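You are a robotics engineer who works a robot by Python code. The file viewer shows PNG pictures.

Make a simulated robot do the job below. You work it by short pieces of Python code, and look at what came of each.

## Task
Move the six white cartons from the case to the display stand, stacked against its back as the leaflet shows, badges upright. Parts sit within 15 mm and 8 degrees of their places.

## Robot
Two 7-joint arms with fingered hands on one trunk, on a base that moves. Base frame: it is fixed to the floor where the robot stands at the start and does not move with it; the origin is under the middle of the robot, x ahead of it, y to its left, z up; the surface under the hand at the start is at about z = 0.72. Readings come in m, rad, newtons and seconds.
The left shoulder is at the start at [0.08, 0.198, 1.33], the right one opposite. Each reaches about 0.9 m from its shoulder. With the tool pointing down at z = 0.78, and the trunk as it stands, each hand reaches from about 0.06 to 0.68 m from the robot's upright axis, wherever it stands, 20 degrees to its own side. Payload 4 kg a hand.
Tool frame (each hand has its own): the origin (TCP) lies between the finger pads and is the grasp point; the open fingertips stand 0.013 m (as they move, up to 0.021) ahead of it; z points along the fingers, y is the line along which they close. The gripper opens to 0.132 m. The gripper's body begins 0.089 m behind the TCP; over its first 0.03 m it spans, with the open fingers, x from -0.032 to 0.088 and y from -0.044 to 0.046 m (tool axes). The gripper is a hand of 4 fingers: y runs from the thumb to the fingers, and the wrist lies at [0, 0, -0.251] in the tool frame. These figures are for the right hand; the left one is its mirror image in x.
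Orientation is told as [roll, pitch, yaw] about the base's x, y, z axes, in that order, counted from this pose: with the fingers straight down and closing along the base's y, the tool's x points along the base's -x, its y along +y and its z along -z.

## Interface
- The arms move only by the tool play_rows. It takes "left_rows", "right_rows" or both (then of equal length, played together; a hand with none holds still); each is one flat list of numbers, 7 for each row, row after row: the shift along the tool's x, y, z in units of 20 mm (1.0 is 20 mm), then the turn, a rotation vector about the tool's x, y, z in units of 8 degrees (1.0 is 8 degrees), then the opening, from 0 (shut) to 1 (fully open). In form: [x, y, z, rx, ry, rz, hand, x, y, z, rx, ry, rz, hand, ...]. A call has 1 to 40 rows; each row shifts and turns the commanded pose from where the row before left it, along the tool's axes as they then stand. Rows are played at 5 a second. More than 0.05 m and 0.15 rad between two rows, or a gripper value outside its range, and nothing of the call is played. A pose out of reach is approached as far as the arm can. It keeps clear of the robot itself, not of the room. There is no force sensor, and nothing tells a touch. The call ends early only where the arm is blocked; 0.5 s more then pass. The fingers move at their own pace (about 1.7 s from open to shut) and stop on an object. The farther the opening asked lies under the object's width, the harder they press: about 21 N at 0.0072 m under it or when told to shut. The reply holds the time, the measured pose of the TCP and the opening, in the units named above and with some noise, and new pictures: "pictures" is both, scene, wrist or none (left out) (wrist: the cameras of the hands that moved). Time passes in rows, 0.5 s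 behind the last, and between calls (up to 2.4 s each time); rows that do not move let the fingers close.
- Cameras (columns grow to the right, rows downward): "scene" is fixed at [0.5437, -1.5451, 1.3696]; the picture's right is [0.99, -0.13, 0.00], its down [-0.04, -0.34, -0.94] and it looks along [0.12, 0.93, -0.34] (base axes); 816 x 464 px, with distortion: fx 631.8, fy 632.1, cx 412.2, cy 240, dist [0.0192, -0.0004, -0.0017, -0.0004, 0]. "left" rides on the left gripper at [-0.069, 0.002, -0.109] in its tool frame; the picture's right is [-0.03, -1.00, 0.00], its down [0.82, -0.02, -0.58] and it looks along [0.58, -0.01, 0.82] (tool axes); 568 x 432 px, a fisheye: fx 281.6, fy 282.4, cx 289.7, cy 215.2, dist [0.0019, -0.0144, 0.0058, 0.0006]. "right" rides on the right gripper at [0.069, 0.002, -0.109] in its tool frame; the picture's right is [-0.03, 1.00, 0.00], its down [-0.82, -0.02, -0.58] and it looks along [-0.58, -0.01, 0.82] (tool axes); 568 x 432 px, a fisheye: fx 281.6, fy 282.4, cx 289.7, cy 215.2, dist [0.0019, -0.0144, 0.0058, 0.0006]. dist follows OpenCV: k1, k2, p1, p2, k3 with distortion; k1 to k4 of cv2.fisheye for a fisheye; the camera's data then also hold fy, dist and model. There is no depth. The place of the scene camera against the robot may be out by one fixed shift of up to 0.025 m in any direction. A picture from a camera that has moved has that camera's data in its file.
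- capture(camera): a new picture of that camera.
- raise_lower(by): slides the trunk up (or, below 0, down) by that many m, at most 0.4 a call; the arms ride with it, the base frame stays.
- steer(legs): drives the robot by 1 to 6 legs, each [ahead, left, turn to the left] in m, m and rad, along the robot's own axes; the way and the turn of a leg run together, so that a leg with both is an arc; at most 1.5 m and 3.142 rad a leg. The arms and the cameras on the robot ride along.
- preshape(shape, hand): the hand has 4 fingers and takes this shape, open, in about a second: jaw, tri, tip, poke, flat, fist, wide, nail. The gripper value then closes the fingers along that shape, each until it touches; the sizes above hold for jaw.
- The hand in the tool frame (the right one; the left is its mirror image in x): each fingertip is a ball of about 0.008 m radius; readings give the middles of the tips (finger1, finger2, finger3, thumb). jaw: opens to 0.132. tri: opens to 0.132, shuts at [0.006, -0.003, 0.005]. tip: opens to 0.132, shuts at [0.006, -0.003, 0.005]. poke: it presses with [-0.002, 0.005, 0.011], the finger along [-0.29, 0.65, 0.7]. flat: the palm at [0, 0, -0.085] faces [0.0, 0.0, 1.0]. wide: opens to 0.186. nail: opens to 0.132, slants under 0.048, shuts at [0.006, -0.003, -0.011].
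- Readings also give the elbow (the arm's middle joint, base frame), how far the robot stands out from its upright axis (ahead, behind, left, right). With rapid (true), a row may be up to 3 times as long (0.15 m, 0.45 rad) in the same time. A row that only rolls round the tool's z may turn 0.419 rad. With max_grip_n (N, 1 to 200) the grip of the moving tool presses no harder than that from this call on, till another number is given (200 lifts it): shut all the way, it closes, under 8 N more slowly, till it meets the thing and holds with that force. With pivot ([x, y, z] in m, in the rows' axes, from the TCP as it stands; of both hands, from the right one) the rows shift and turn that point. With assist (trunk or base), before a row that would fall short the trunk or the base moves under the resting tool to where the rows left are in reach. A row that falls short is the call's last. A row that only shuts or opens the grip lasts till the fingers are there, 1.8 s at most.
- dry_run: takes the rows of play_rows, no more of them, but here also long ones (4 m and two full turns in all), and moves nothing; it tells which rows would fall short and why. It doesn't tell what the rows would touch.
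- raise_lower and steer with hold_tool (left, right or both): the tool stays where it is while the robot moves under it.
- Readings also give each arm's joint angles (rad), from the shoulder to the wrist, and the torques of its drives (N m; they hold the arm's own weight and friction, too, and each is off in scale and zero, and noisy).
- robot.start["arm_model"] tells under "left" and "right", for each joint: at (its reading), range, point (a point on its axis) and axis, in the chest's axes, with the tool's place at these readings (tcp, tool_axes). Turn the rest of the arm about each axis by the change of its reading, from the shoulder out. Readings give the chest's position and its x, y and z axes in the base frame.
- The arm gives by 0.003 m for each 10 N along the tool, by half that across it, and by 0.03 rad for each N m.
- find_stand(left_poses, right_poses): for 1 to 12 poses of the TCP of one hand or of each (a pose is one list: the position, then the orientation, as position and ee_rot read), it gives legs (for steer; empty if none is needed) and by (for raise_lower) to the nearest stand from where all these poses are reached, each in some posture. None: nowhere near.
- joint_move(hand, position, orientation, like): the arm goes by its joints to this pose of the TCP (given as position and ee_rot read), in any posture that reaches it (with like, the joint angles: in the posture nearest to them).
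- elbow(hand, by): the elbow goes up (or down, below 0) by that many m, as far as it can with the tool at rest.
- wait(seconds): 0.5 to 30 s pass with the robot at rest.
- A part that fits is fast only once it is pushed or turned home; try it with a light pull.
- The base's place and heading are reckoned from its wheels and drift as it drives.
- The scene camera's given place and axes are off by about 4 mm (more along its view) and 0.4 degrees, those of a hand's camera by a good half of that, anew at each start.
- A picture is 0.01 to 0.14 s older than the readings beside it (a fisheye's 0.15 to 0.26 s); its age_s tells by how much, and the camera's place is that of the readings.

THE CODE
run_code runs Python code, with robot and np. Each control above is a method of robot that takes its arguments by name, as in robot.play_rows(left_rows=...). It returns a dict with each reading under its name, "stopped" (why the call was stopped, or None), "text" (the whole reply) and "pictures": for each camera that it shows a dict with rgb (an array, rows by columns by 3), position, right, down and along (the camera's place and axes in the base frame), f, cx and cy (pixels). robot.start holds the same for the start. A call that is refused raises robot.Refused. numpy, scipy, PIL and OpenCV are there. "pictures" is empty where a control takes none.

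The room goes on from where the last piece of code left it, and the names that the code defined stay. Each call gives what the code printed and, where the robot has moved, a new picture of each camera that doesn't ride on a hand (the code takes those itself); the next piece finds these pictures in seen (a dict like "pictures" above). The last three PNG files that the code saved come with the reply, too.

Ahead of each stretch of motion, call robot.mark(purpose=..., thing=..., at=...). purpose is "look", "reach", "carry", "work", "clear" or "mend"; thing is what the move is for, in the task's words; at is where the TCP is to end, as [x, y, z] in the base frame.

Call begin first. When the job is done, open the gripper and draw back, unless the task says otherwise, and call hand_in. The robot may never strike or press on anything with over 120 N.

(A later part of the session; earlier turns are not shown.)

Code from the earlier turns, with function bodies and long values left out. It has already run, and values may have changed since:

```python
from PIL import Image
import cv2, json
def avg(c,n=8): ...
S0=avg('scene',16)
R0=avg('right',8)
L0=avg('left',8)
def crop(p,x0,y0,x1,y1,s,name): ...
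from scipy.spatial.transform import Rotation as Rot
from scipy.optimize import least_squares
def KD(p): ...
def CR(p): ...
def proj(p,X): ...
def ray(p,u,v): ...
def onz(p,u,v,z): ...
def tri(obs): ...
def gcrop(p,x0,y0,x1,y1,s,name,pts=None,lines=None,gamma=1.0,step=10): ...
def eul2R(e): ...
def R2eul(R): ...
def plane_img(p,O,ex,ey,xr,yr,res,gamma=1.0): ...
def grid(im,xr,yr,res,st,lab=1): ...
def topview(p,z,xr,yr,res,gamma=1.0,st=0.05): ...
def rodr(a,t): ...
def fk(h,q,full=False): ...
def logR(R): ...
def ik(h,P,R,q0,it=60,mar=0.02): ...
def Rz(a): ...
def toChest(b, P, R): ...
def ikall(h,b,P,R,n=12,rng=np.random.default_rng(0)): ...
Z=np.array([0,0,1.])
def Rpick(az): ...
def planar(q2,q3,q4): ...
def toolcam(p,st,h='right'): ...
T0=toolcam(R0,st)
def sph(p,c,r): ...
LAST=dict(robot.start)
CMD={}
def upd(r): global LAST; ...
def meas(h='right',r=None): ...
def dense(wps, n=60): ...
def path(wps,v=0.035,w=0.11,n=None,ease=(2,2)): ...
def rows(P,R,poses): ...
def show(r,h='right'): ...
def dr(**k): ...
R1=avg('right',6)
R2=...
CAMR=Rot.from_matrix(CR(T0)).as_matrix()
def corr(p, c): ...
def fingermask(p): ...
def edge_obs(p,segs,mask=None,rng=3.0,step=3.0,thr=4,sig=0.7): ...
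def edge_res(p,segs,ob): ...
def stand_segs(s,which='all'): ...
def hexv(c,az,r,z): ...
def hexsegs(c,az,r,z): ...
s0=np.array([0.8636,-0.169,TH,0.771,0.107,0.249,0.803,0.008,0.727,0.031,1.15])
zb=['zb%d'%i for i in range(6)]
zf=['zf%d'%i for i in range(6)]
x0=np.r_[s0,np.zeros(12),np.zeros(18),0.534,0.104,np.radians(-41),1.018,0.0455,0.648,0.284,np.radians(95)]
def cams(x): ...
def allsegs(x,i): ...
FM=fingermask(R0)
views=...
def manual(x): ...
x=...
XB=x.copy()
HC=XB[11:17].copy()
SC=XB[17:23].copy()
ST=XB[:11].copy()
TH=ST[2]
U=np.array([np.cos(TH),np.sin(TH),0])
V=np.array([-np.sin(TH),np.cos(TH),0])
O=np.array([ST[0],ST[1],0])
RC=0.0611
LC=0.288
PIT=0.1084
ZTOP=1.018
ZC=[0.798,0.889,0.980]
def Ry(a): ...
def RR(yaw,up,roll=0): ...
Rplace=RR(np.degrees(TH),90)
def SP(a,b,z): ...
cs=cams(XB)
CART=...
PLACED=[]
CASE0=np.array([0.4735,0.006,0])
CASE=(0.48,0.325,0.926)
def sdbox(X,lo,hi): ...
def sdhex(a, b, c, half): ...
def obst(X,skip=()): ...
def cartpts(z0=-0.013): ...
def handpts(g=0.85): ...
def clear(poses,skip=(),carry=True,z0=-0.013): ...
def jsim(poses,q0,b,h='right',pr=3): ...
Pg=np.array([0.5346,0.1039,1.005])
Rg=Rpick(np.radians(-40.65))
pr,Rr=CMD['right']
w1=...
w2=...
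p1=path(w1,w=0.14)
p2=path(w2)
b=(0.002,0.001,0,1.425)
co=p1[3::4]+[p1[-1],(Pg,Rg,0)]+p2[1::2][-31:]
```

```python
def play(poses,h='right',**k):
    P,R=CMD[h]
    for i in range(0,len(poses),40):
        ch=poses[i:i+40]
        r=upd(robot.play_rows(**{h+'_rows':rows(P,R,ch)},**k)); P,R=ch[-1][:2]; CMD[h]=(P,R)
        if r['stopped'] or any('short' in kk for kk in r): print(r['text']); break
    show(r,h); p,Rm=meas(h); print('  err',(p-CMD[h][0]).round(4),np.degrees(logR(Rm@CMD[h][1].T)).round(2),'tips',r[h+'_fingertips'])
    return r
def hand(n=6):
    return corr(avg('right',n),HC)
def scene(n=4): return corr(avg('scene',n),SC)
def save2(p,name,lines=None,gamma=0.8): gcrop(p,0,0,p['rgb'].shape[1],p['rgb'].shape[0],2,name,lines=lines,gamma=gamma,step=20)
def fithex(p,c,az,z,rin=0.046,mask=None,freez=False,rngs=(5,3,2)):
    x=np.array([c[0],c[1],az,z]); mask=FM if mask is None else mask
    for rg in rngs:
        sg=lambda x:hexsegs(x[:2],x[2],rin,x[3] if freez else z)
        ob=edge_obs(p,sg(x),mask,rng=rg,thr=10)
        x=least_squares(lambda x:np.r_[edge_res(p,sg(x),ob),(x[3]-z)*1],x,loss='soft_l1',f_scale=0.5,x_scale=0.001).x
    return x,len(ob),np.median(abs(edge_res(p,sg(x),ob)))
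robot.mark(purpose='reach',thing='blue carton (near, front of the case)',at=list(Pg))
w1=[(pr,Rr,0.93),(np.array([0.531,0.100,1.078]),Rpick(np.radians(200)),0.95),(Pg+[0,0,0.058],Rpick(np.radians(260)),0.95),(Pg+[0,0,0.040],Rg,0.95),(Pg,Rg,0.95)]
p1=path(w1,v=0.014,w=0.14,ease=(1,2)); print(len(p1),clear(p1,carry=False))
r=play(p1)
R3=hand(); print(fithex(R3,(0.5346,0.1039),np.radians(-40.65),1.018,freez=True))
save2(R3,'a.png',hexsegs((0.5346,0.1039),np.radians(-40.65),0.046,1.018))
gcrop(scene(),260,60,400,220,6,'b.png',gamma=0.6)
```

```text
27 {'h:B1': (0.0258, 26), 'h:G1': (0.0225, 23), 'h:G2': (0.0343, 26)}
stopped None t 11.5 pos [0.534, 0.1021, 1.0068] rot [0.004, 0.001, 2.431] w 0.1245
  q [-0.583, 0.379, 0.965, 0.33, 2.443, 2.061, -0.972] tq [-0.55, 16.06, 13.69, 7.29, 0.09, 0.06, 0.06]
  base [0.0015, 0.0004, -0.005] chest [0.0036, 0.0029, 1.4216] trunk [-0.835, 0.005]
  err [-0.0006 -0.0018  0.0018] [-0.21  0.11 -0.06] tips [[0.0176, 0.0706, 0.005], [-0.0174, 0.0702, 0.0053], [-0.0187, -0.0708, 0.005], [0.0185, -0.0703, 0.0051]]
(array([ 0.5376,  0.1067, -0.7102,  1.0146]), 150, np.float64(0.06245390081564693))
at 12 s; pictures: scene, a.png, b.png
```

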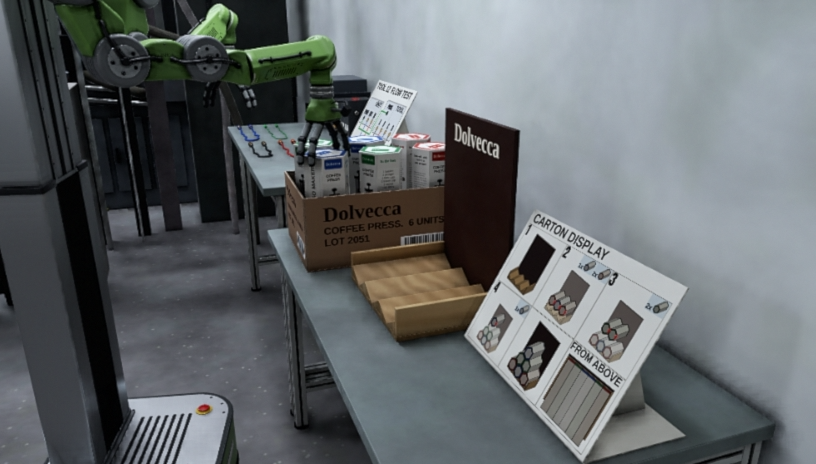

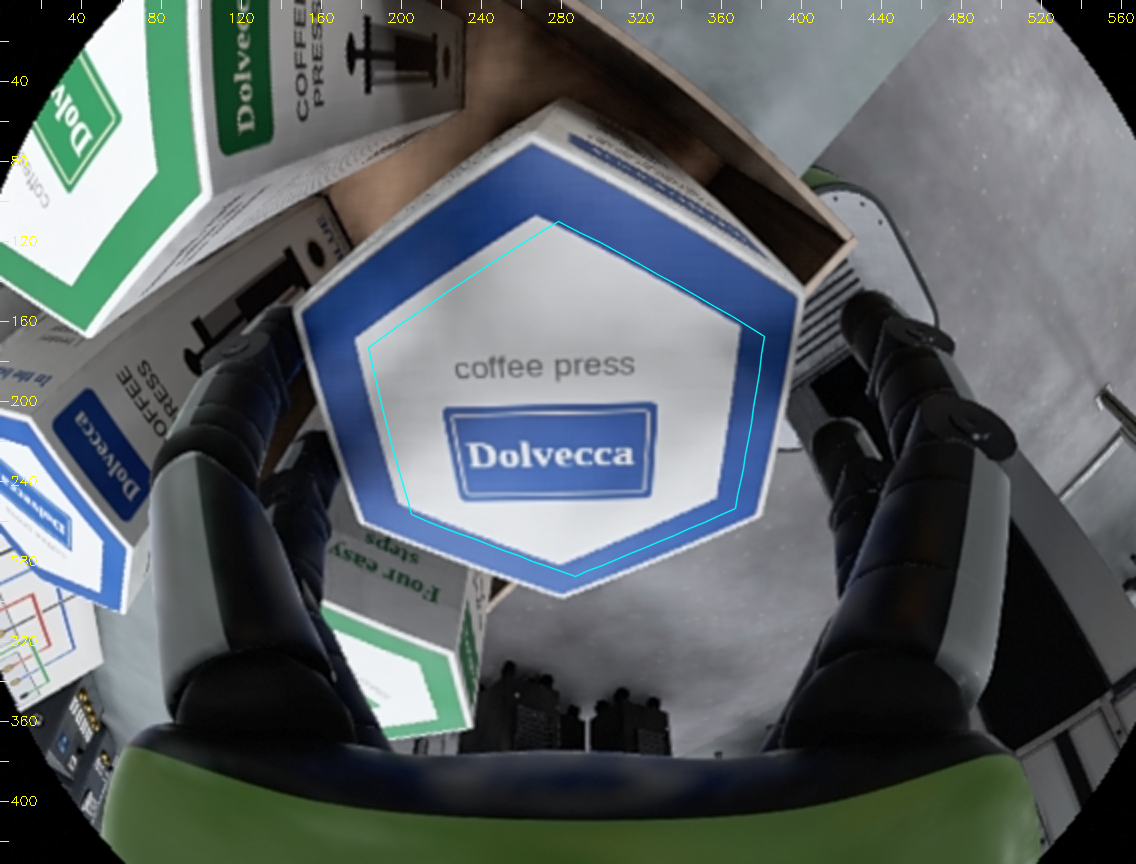

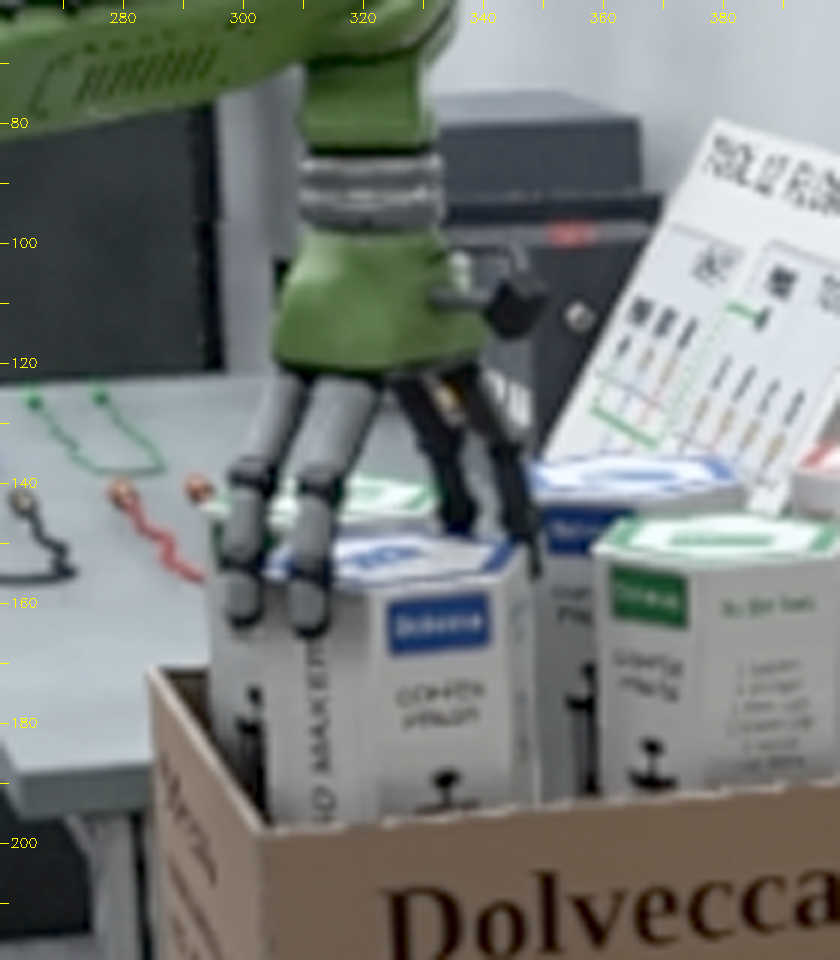

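```python
S3=avg('scene',12)
a=S0['rgb'][140:200,320:350].astype(np.float32).mean(2); b_=S3['rgb'][140:200,320:350].astype(np.float32).mean(2)
print('scene shift of B1 side',cv2.phaseCorrelate(a[18:55],b_[18:55]))
R3r=avg('right',8)
for nm,c in [('B2',(0.6471,0.2922,97.4)),('G1',(0.683,0.134,77)),('G2',(0.503,0.254,-104))]:
    for p in (cams(XB)[2],corr(R3r,HC)):
        try: xx,n,e=fithex(p,c[:2],np.radians(c[2]),1.018,rngs=(8,5,3,2)); print(nm,xx[:2],np.degrees(xx[2]).round(1),n,round(e,2))
        except Exception as ex: print(nm,'fail')
Image.fromarray(topview(corr(R3r,HC),1.018,(0.42,0.92),(0.0,0.42),0.0005)).save('a.png')
T3=toolcam(corr(R3r,HC),LAST); print(T3['position'],toolcam(R3r,LAST)['position'])
Ls=[]
for t in LAST['right_fingertips']: Ls+=sph(T3,t,0.008)
gcrop(T3,390,130,480,260,7,'b.png',lines=Ls,gamma=0.45)
gcrop(T3,100,130,190,260,7,'c.png',lines=Ls,gamma=0.45)
```

```text
scene shift of B1 side ((0.01609542509234707, 0.019420368450973058), 0.9700315364201864)
B2 [0.6471 0.2922] 97.5 49 0.07
B2 [0.6496 0.2879] 97.3 47 0.14
G1 [0.6819 0.1334] 75.3 17 0.05
G1 [0.6834 0.1338] 75.4 46 0.15
G2 [0.5047 0.2533] -104.7 45 0.03
G2 [0.5112 0.2508] -104.7 22 0.19
[ 0.0694  0.0029 -0.1093] [ 0.0686  0.0034 -0.1092]
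at 12 s; pictures: a.png, b.png, c.png
```

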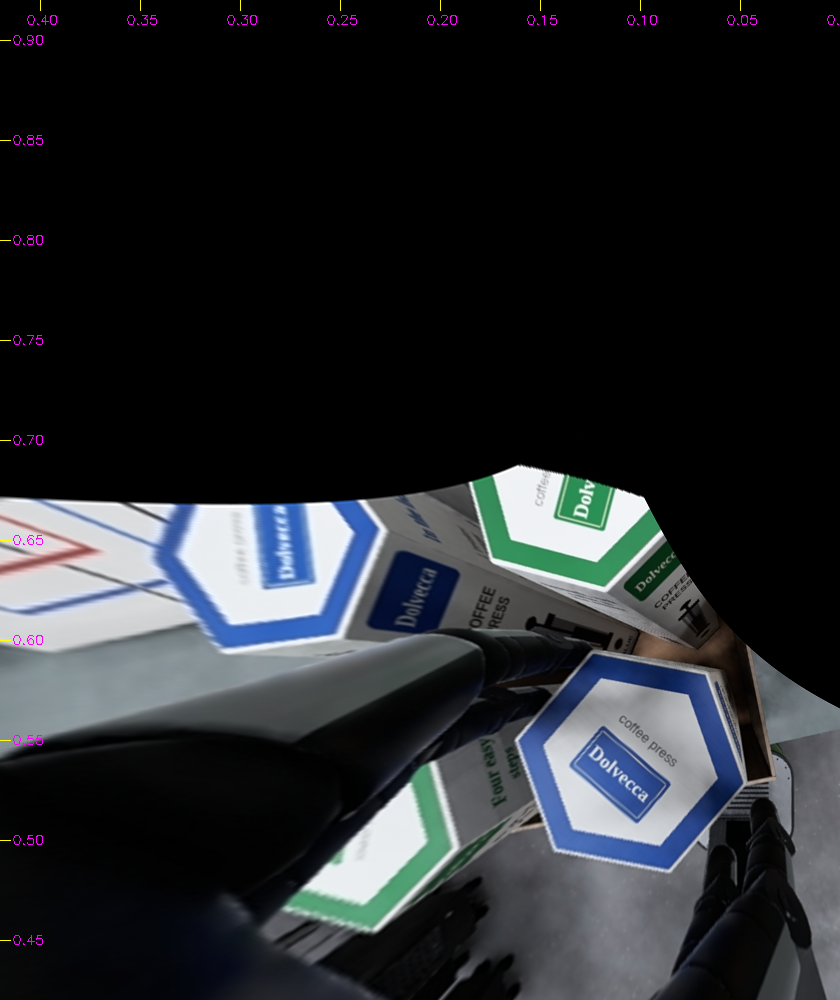

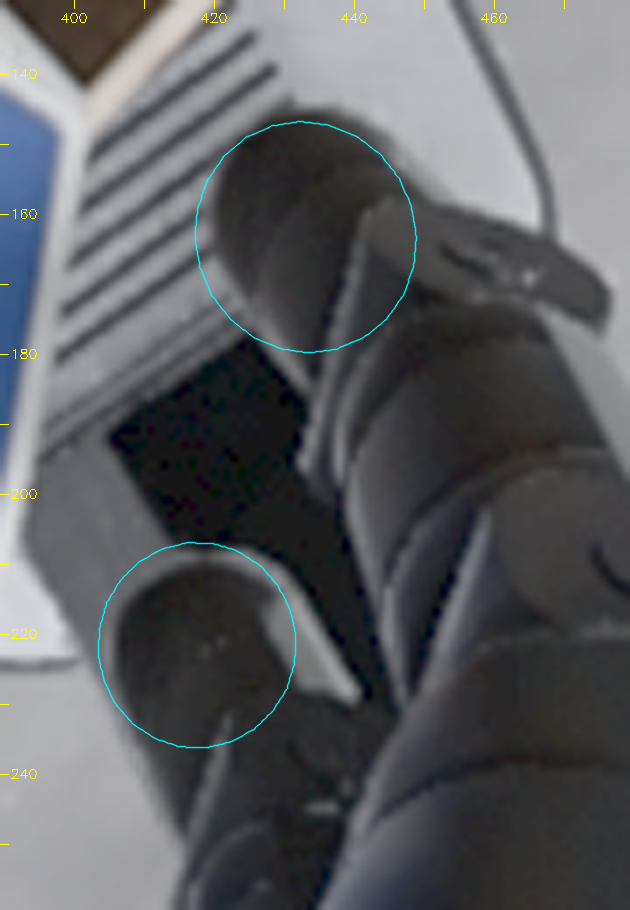

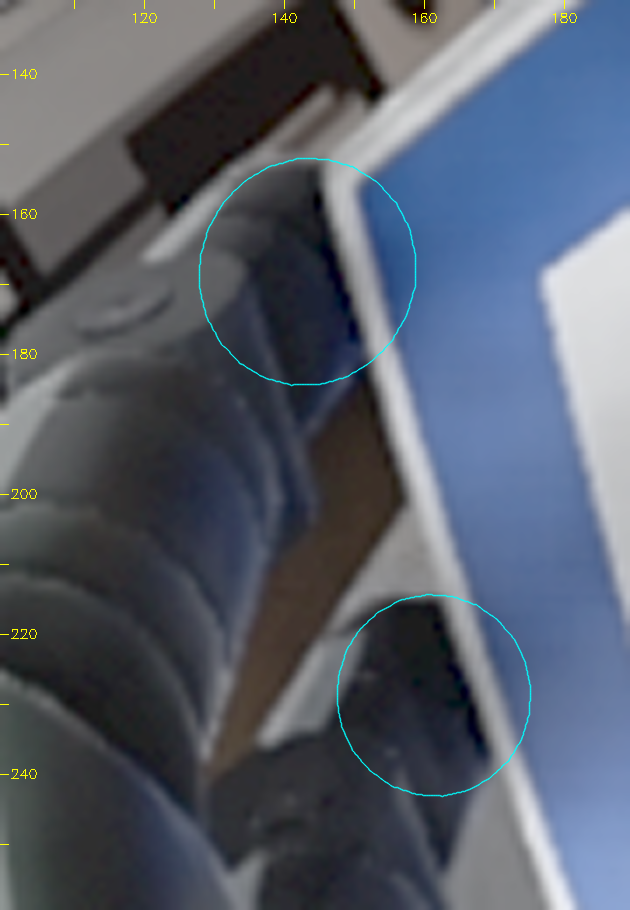

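```python
ps=[robot.capture(camera='right')['pictures']['right'] for i in range(12)]
print('pos sd',np.std([p['position'] for p in ps],0),'axis sd',np.std([p['along'] for p in ps],0))
HV=[R0,R1,R2,R3r]
vs=[zb+zf+['roL','riL','bdL','bdR'],zb+zf+['roL','riL','bdL','bdR'],zb[:5]+['bdL','bdR'],[]]
vh=[['B1'],['B1','B2'],['B1','B2','G1','G2'],['B1','B2','G1','G2']]
names=['B1','B2','G1','G2']
x=np.r_[ST,HC,np.zeros(24),1.018,0.046,0.5346,0.1039,np.radians(-40.65),0.6471,0.2922,np.radians(97.4),0.6819,0.1334,np.radians(75.3),0.5047,0.2533,np.radians(-104.7)]
def cams2(x): return [corr(corr(HV[i],x[11:17]),x[17+6*i:23+6*i]) for i in range(4)]
def segs2(x,i):
    S=stand_segs(x[:11],vs[i])
    for nm in vh[i]:
        c=x[43+3*names.index(nm):][:3]; S=S+hexsegs(c[:2],c[2],x[42],x[41])
    return S
# start the observations from per-view fits so that the right edges are taken
cs=cams2(x); OB=[]
for i in range(4):
    S=stand_segs(x[:11],vs[i])
    for nm in vh[i]:
        c=x[43+3*names.index(nm):][:3]
        if i==3:
            xx,_,_=fithex(cs[i],c[:2],c[2],1.018,freez=(nm=='B1'),rngs=(8,5,3,2)); S=S+hexsegs(xx[:2],xx[2],0.046,xx[3] if nm=='B1' else 1.018)
        else: S=S+hexsegs(c[:2],c[2],0.046,1.018)
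    OB.append(edge_obs(cs[i],S,FM,rng=2.0))
for sp,sr in [(3e-4,5e-4),(8e-4,2e-3)]:
    def f(x):
        cs=cams2(x); r=[edge_res(cs[i],segs2(x,i),OB[i]) for i in range(4)]
        pri=np.r_[x[11:14]/0.002,x[14:17]/0.004,(x[17:41].reshape(4,6)/np.array([sp]*3+[sr]*3)).ravel(),(x[[6,8,10]]-ST[[6,8,10]])/0.001]
        return np.r_[np.concatenate(r),pri*0.5]
    y=least_squares(f,x,loss='soft_l1',f_scale=0.5,x_scale=0.001).x; cs=cams2(y)
    print([(len(OB[i]),np.median(abs(edge_res(cs[i],segs2(y,i),OB[i]))).round(2)) for i in range(4)])
    print('stand',y[:11],np.degrees(y[2])); print('hand',y[11:17],'tool axes',CAMR.T@y[11:14]); print(y[17:41].reshape(4,6)); print(y[41:43],y[43:].reshape(4,3))
```

```text
pos sd [0. 0. 0.] axis sd [0. 0. 0.]
[(208, np.float64(0.1)), (217, np.float64(0.1)), (274, np.float64(0.06)), (265, np.float64(0.07))]
stand [ 0.866  -0.171   0.2136  0.7695  0.1083  0.2488  0.8003  0.0108  0.7278  0.031   1.1428] 12.24012364841011
hand [ 0.0019  0.0009 -0.0006 -0.0012 -0.0029  0.006 ] tool axes [-0.0005  0.0018 -0.001 ]
[[-0.0001  0.0004  0.0002 -0.0002 -0.0003 -0.0003]
 [-0.     -0.0007  0.      0.0006 -0.      0.0005]
 [ 0.0001 -0.0003  0.0001 -0.      0.     -0.0001]
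 [ 0.0001  0.0005 -0.0035 -0.0002  0.0002  0.0001]]
[1.019  0.0459] [[ 0.5367  0.1048 -0.7166]
 [ 0.6504  0.2921  1.6946]
 [ 0.6841  0.1333  1.3065]
 [ 0.5079  0.2542 -1.8337]]
[(208, np.float64(0.08)), (217, np.float64(0.1)), (274, np.float64(0.06)), (265, np.float64(0.06))]
stand [ 0.8665 -0.1699  0.218   0.7693  0.1084  0.2489  0.8003  0.0108  0.7278  0.031   1.1428] 12.48798823646298
hand [ 0.0015  0.0007 -0.0007 -0.0012 -0.001   0.0022] tool axes [-0.0002  0.0015 -0.0009]
[[-0.0002  0.0008  0.0003  0.0004 -0.0009 -0.001 ]
 [-0.0001 -0.0006  0.0003  0.0006 -0.0002  0.0011]
 [ 0.0002 -0.0009  0.0001 -0.0006 -0.0004  0.    ]
 [ 0.0003  0.001  -0.0028 -0.0007  0.0015  0.0004]]
[1.0186 0.0459] [[ 0.5361  0.1051 -0.7123]
 [ 0.6489  0.2927  1.6987]
 [ 0.6834  0.1342  1.3112]
 [ 0.5067  0.2543 -1.8306]]
at 12 s; pictures: none, as the robot has not moved
```

```python
def look(n=2,m=3):
    ps=[]; PP=[]; RRs=[]
    for i in range(n):
        r=upd(robot.wait(seconds=0.5)); ps.append(avg('right',m)); a,b=meas(); PP.append(a); RRs.append(b)
    p=dict(ps[-1]); p['rgb']=np.mean([q['rgb'].astype(float) for q in ps],0).round().astype(np.uint8)
    p['position']=np.mean([q['position'] for q in ps],0); M=Rot.from_matrix([CR(q) for q in ps]).mean().as_matrix(); p['right'],p['down'],p['along']=M
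    p['tcp']=np.mean(PP,0); p['R']=Rot.from_matrix(RRs).mean().as_matrix(); p['tcps']=np.array(PP); p['camps']=np.array([q['position'] for q in ps])
    return p
R3s=look(3); print(R3s['tcps'],R3s['camps'],LAST['time']); print(R3s['R'].T@(R3s['position']-R3s['tcp']))
print(fithex(corr(R3s,HC),(0.5376,0.1067),np.radians(-40.65),1.016,freez=True))
```

```text
[[0.5338 0.102  1.0069]
 [0.5338 0.102  1.0068]
 [0.5338 0.102  1.0068]] [[0.5838 0.0552 1.1162]
 [0.5838 0.0552 1.1162]
 [0.5839 0.0552 1.1162]] 13.0
[ 0.0686  0.0031 -0.1093]
(array([ 0.5373,  0.1065, -0.7102,  1.0154]), 150, np.float64(0.06271330518697696))
at 13 s; pictures: scene
```

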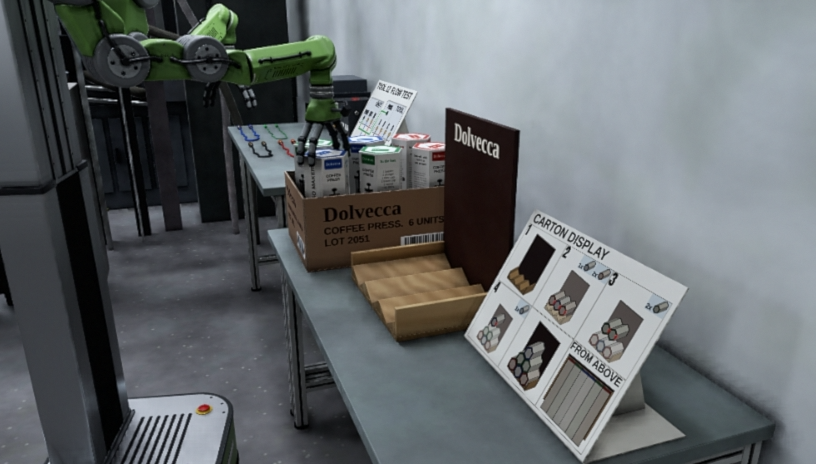

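```python
P,R=CMD['right']; Pg=P+R@np.array([-0.0003,-0.005,0.005])
r=play([(P*0.4+Pg*0.6,R,0.93),(Pg,R,0.90),(Pg,R,0.0),(Pg,R,0.0)])
MOUNT=dict(T0); MOUNT['position']=np.array([0.069,0.0028,-0.1092]); MOUNT['right'],MOUNT['down'],MOUNT['along']=CAMR
MOUNT=corr(MOUNT,np.r_[0,0,0,-0.0012,-0.001,0.002])
def tcam(p):
    q=dict(MOUNT); q['rgb']=p['rgb']; return q
def faceseg(x,rin=0.046):
    v=hexv((0,0),0,rin,0)@Rot.from_rotvec(x[3:6]).as_matrix().T+x[:3]; return [(v[k],v[(k+1)%6]) for k in range(6)]
def inhand(p,x0=(0,0,-0.013,0,0,0),rngs=(10,6,3,2)):
    q=tcam(p); x=np.array(x0,float)
    def sg(x):
        return faceseg(x)
    for rg in rngs:
        ob=edge_obs(q,sg(x),FM,rng=rg,thr=10,step=2)
        x=least_squares(lambda x:edge_res(q,sg(x),ob),x,loss='soft_l1',f_scale=0.5,x_scale=0.001).x
    print('in hand: pos',x[:3].round(4),'rot deg',np.degrees(x[3:]).round(2),len(ob),np.median(abs(edge_res(q,sg(x),ob))).round(2)); return x
print('before'); inhand(R3s,(0,-0.0055,-0.0086,0,0,0))
R4=avg('right',4); H=inhand(R4)
save2(tcam(R4),'a.png',faceseg(H)); gcrop(scene(),260,60,400,220,6,'b.png',gamma=0.6)
```

```text
stopped None t 14.9 pos [0.5355, 0.1076, 1.0] rot [0.004, 0.001, 2.431] w 0.1032
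  q [-0.588, 0.41, 0.92, 0.328, 2.459, 2.035, -0.953] tq [-0.81, 17.5, 13.71, 7.29, -0.01, 0.11, 0.03]
  base [0.0015, 0.0004, -0.005] chest [0.0037, 0.003, 1.4216] trunk [-0.835, 0.005]
  err [-0.0021 -0.0003  0.    ] [-0.21  0.11 -0.06] tips [[0.0187, 0.0582, 0.0058], [-0.0181, 0.0587, 0.0062], [-0.0179, -0.058, 0.0064], [0.0173, -0.0587, 0.0064]]
before
in hand: pos [-0.0009 -0.0053 -0.0085] rot deg [ 0.08 -0.22  0.14] 150 0.05
in hand: pos [ 0.      0.0001 -0.0133] rot deg [ 0.09 -1.3   0.01] 150 0.1
at 15 s; pictures: scene, a.png, b.png
```

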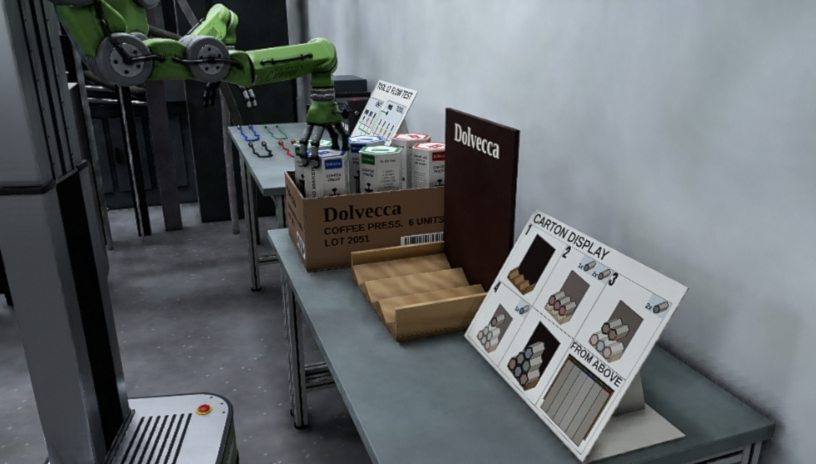

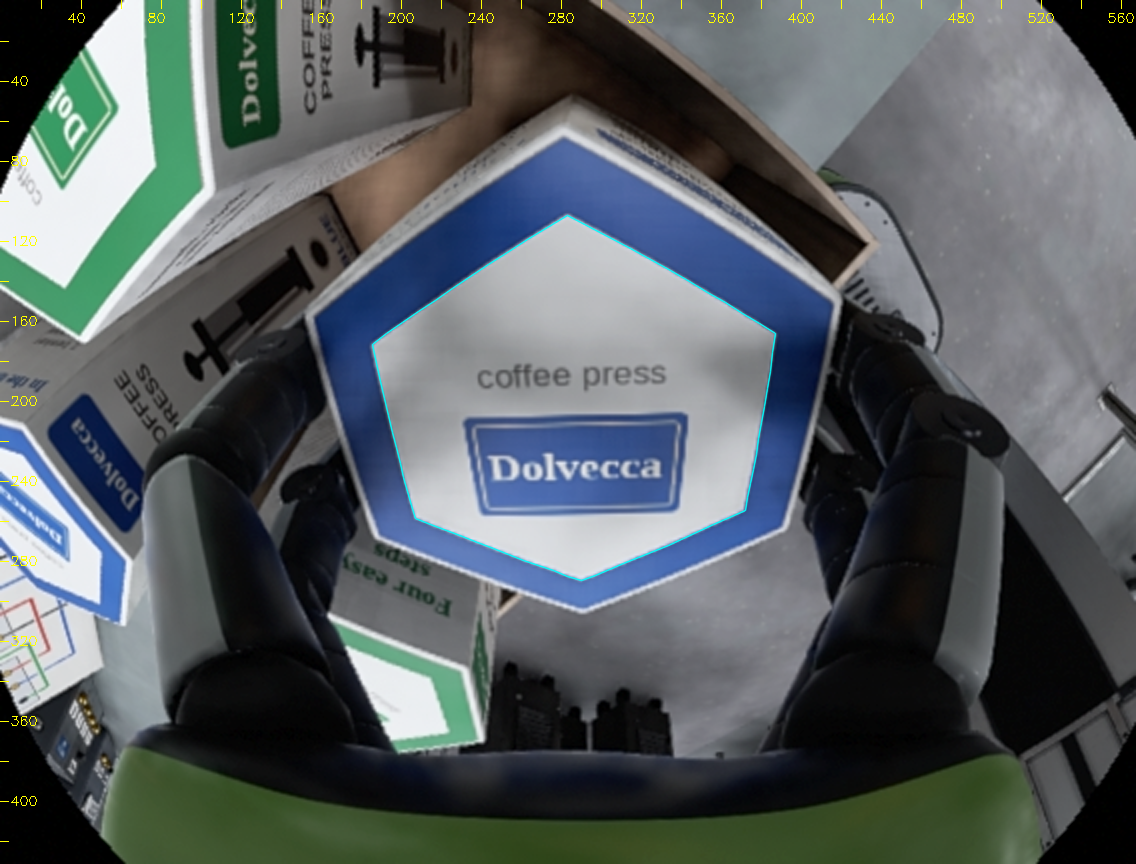

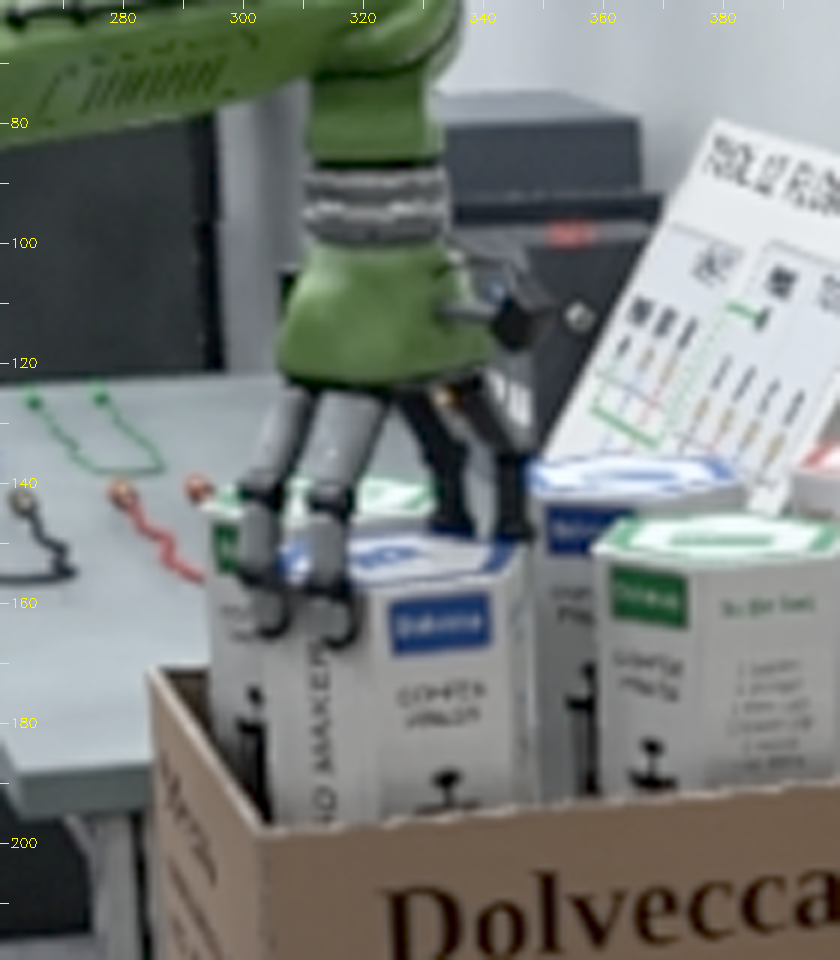

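```python
Pg,Rg=CMD['right']
robot.mark(purpose='carry',thing='blue carton to the middle groove of the stand',at=list(SP(-0.275,0,ZC[0])))
w2=[(Pg,Rg,0),(Pg+[0,0,0.12],Rg,0),(Pg+[0,0,0.222],Rg,0),(np.array([0.545,-0.03,1.226]),RR(-30,10),0),(np.array([0.53,-0.13,1.17]),RR(-18,42),0)]
p2=path(w2,v=0.032,w=0.10,ease=(3,3)); print(len(p2),clear(p2,('B1',)))
d=dr(right_rows=rows(Pg,Rg,p2)); print(d)
if d=='ok':
    r=play(p2); R5=look(1); H=inhand(R5,H)
    save2(tcam(R5),'a.png',faceseg(H))
```

```text
21 {'c:case': (0.0191, 0), 'c:G1': (0.0255, 8), 'c:table': (0.0046, 0), 'h:G1': (0.0245, 1), 'h:G2': (0.036, 1)}
ok
stopped None t 19.6 pos [0.5289, -0.1309, 1.1697] rot [-0.005, 0.728, 2.826] w 0.1023
  q [-0.386, -0.583, 1.381, 1.47, 2.018, 2.035, -1.731] tq [-0.25, 9.32, 14.76, 9.25, -0.87, -1.57, 0.05]
  base [0.0015, 0.0004, -0.005] chest [0.0026, 0.0026, 1.4216] trunk [-0.835, 0.005]
  err [-0.0011 -0.0009 -0.0003] [0.29 0.21 0.11] tips [[0.0181, 0.0571, 0.0073], [-0.0181, 0.0587, 0.0062], [-0.0185, -0.0564, 0.006], [0.0173, -0.0587, 0.0064]]
in hand: pos [ 0.001  -0.0001 -0.0127] rot deg [ 0.19 -4.31  0.01] 150 0.1
at 20 s; pictures: scene, a.png
```

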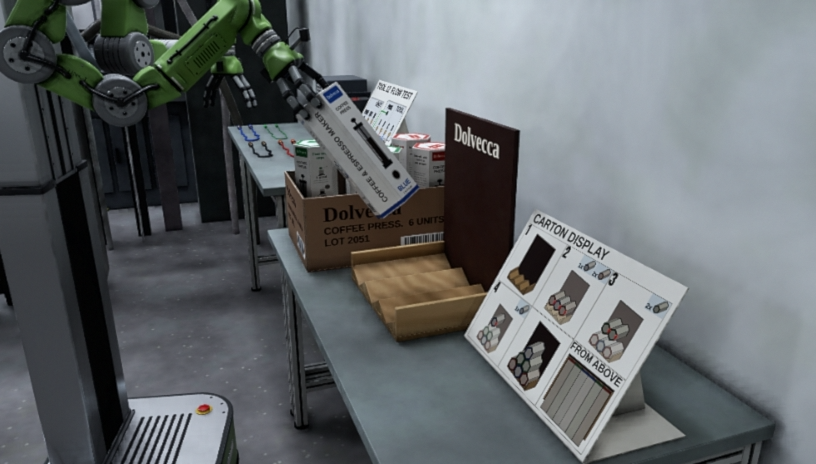

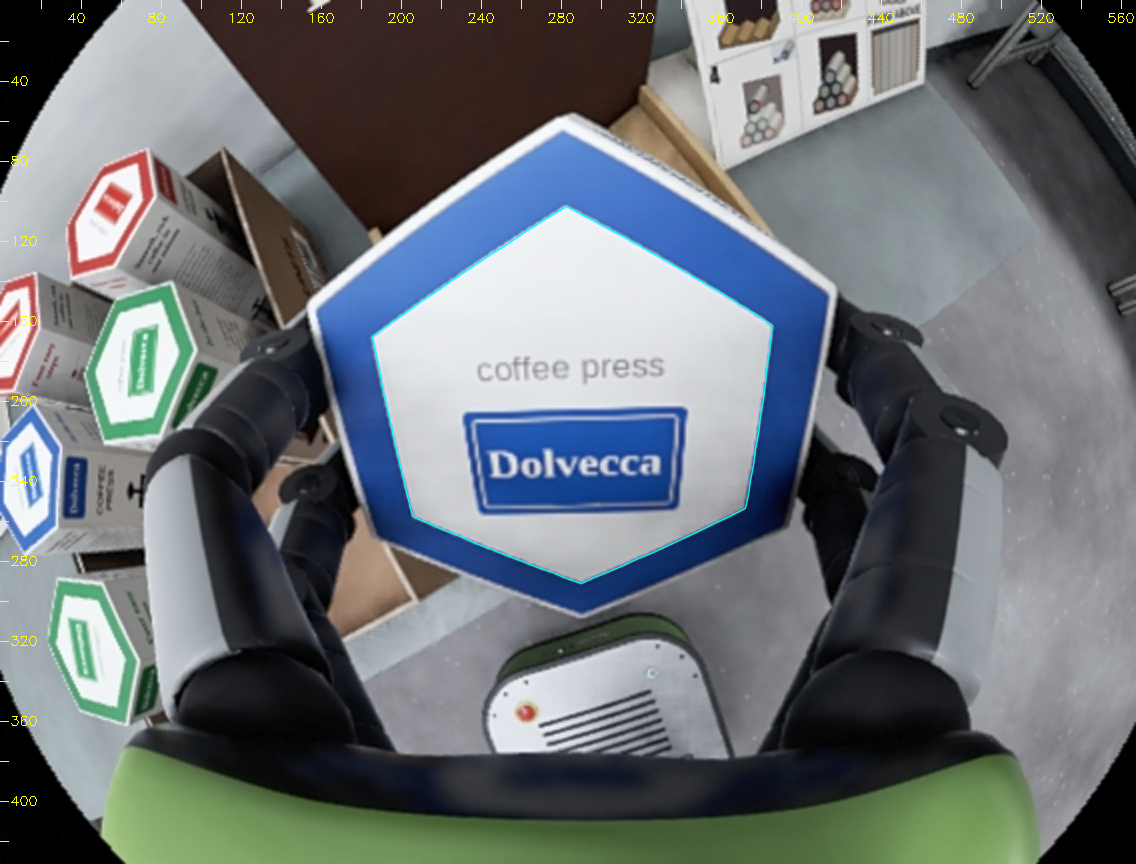

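```python
R5b=look(1); Hb=inhand(R5b,H,rngs=(3,2)); print(LAST['time'])
def cartsegs(P,R,H,L=None):
    L=L or LC; Rm=R@Rot.from_rotvec(H[3:6]).as_matrix(); c=P+R@H[:3]
    a=hexv((0,0),0,RC,0)@Rm.T+c; b=a+Rm[:,2]*L
    return [(a[k],a[(k+1)%6]) for k in range(6)]+[(b[k],b[(k+1)%6]) for k in range(6)]+[(a[k],b[k]) for k in range(6)]
S5=scene(8)
gcrop(S5,270,40,450,240,6,'a.png',lines=cartsegs(R5b['tcp'],R5b['R'],Hb),gamma=0.8)
p=corr(R5b,HC)
Image.fromarray(topview(p,1.018,(0.42,0.92),(0.0,0.42),0.0005)).save('b.png')
gcrop(p,340,0,480,100,8,'c.png')
```

```text
in hand: pos [ 0.001  -0.0001 -0.0127] rot deg [ 0.2  -4.3   0.01] 150 0.1
20.6
at 21 s; pictures: scene, a.png, b.png, c.png
```

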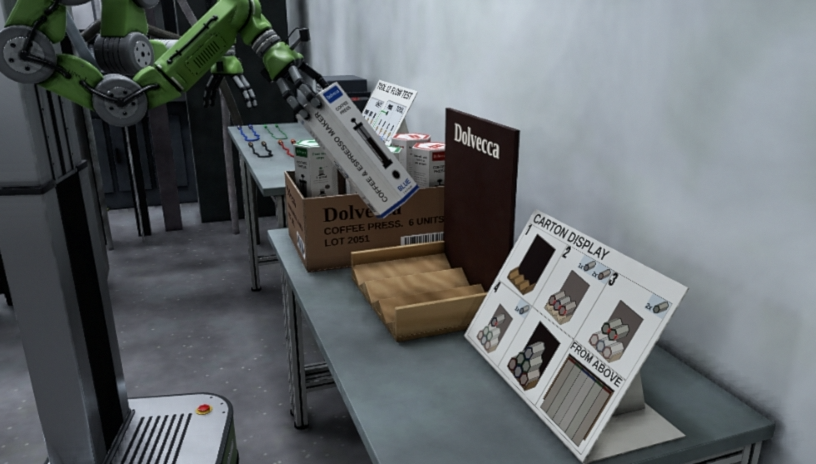

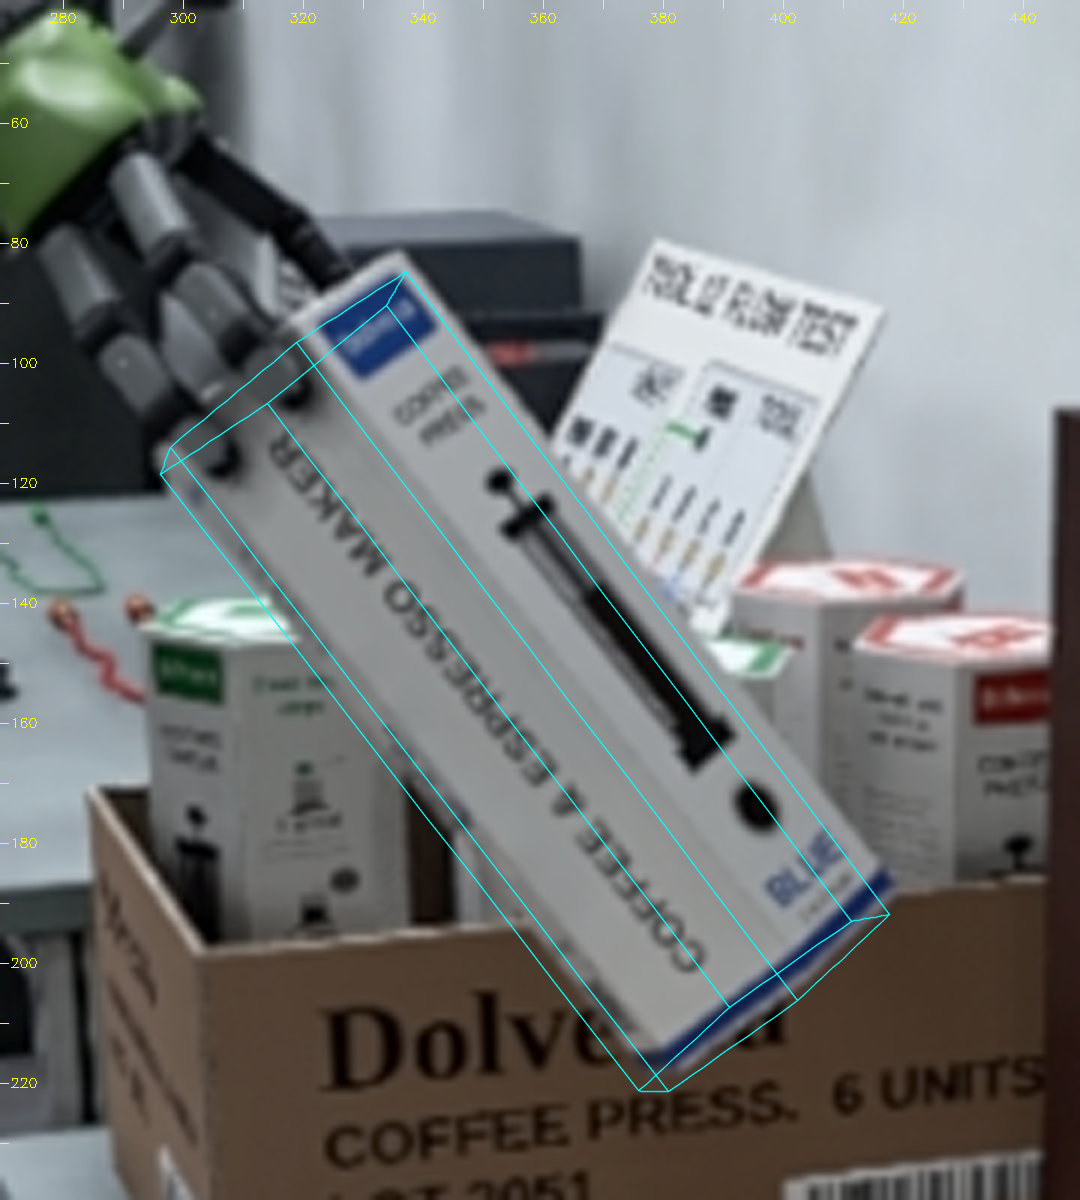

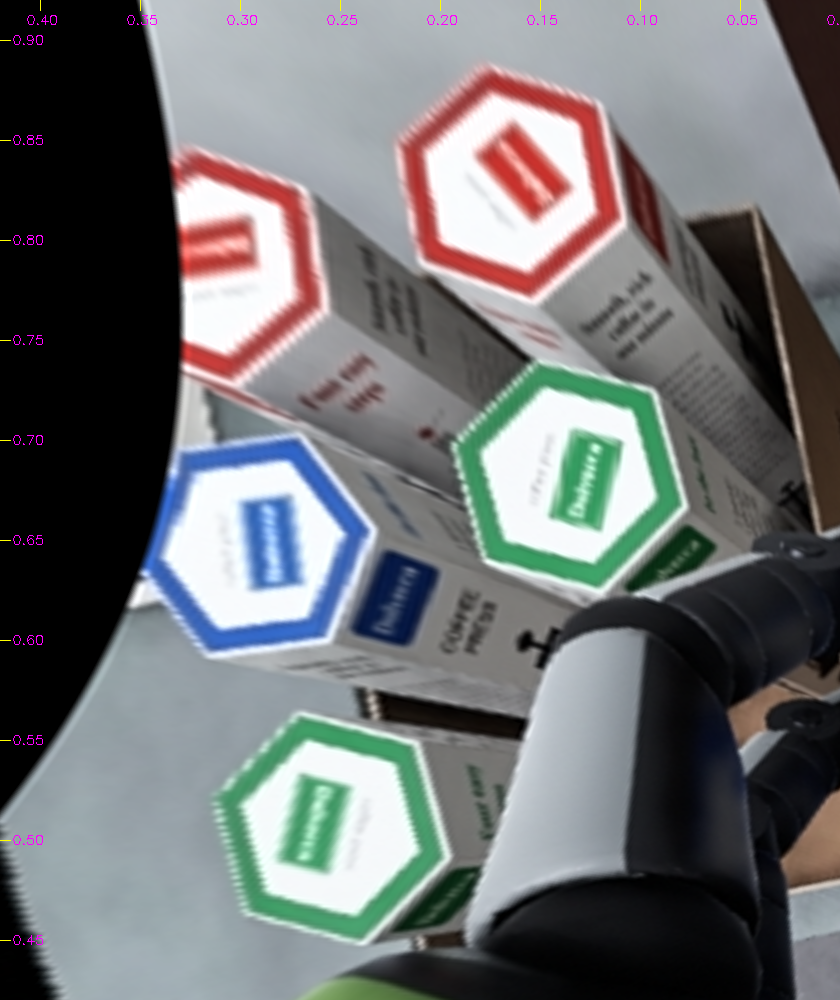

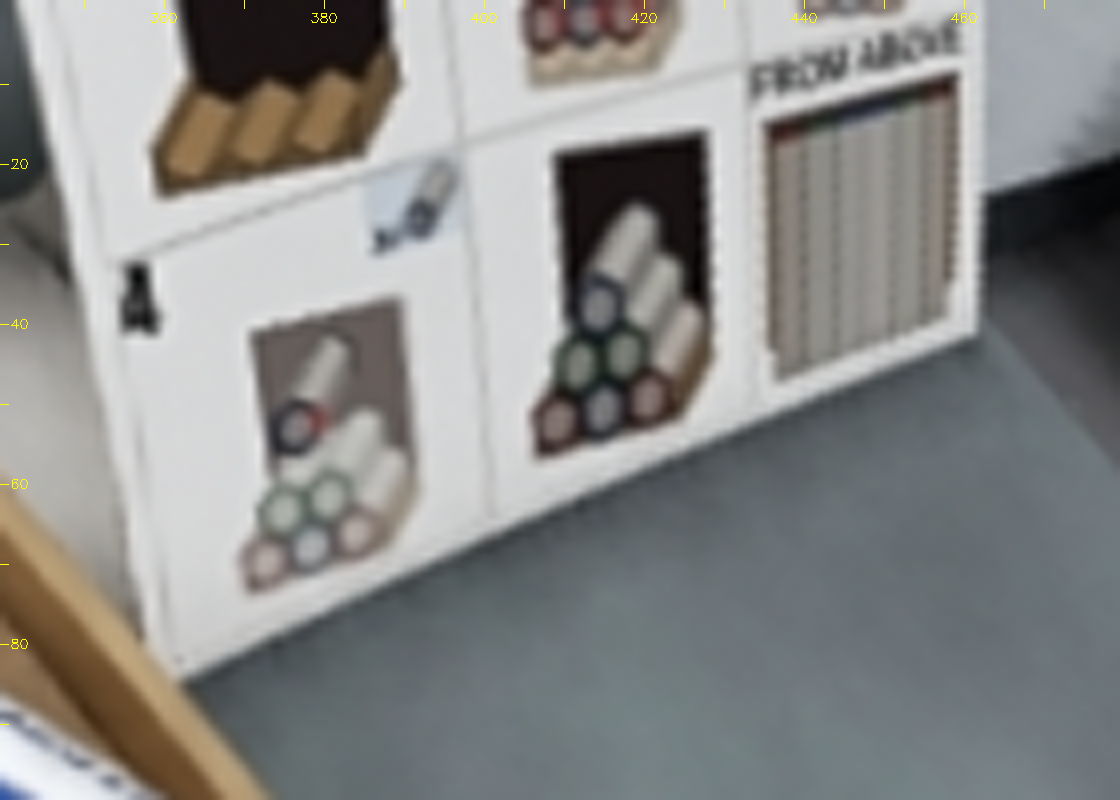

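```python
p=corr(R5b,HC)
for nm,c in [('B2',(0.648,0.2922,97.4)),('G1',(0.683,0.134,75.3)),('G2',(0.506,0.254,-104.7)),('R1',(0.829,0.165,129)),('R2',(0.786,0.314,-170))]:
    xx,n,e=fithex(p,c[:2],np.radians(c[2]),1.018,rngs=(3,3,2)); print(nm,xx[:2],np.degrees(xx[2]).round(1),n,round(e,2))
tips=np.array(LAST['right_fingertips'])@R5b['R'].T+R5b['tcp']; print(proj(S5,tips))
Ls=[]
for t in tips: Ls+=sph(S5,t,0.008)
gcrop(S5,270,40,370,140,10,'a.png',lines=Ls,gamma=0.6)
Ls=[]; Sx=corr(S0,SC)
for h in ('left','right'):
    a,b=meas(h,robot.start)
    for t in np.array(robot.start[h+'_fingertips'])@b.T+a: Ls+=sph(Sx,t,0.008)
gcrop(Sx,230,120,330,220,10,'b.png',lines=Ls,gamma=0.6)
print(S5['position'],Sx['position'],CR(S5),CR(Sx))
```

```text
B2 [0.6477 0.2936] 97.4 29 0.06
G1 [0.6825 0.1359] 75.3 53 0.04
G2 [0.5061 0.2551] -104.7 46 0.05
R1 [0.8287 0.1652] 131.5 42 0.07
R2 [0.7877 0.314 ] -170.0 15 0.06
[[319.5431 107.5807]
 [307.2479 118.581 ]
 [324.0766 110.5456]
 [335.3448 100.1328]]
[ 0.5454 -1.5403  1.3637] [ 0.5454 -1.5403  1.3637] [[ 0.9914 -0.1312 -0.0024]
 [-0.0467 -0.3358 -0.9408]
 [ 0.1227  0.9327 -0.339 ]] [[ 0.9914 -0.1312 -0.0024]
 [-0.0467 -0.3358 -0.9408]
 [ 0.1227  0.9327 -0.339 ]]
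at 21 s; pictures: a.png, b.png
```

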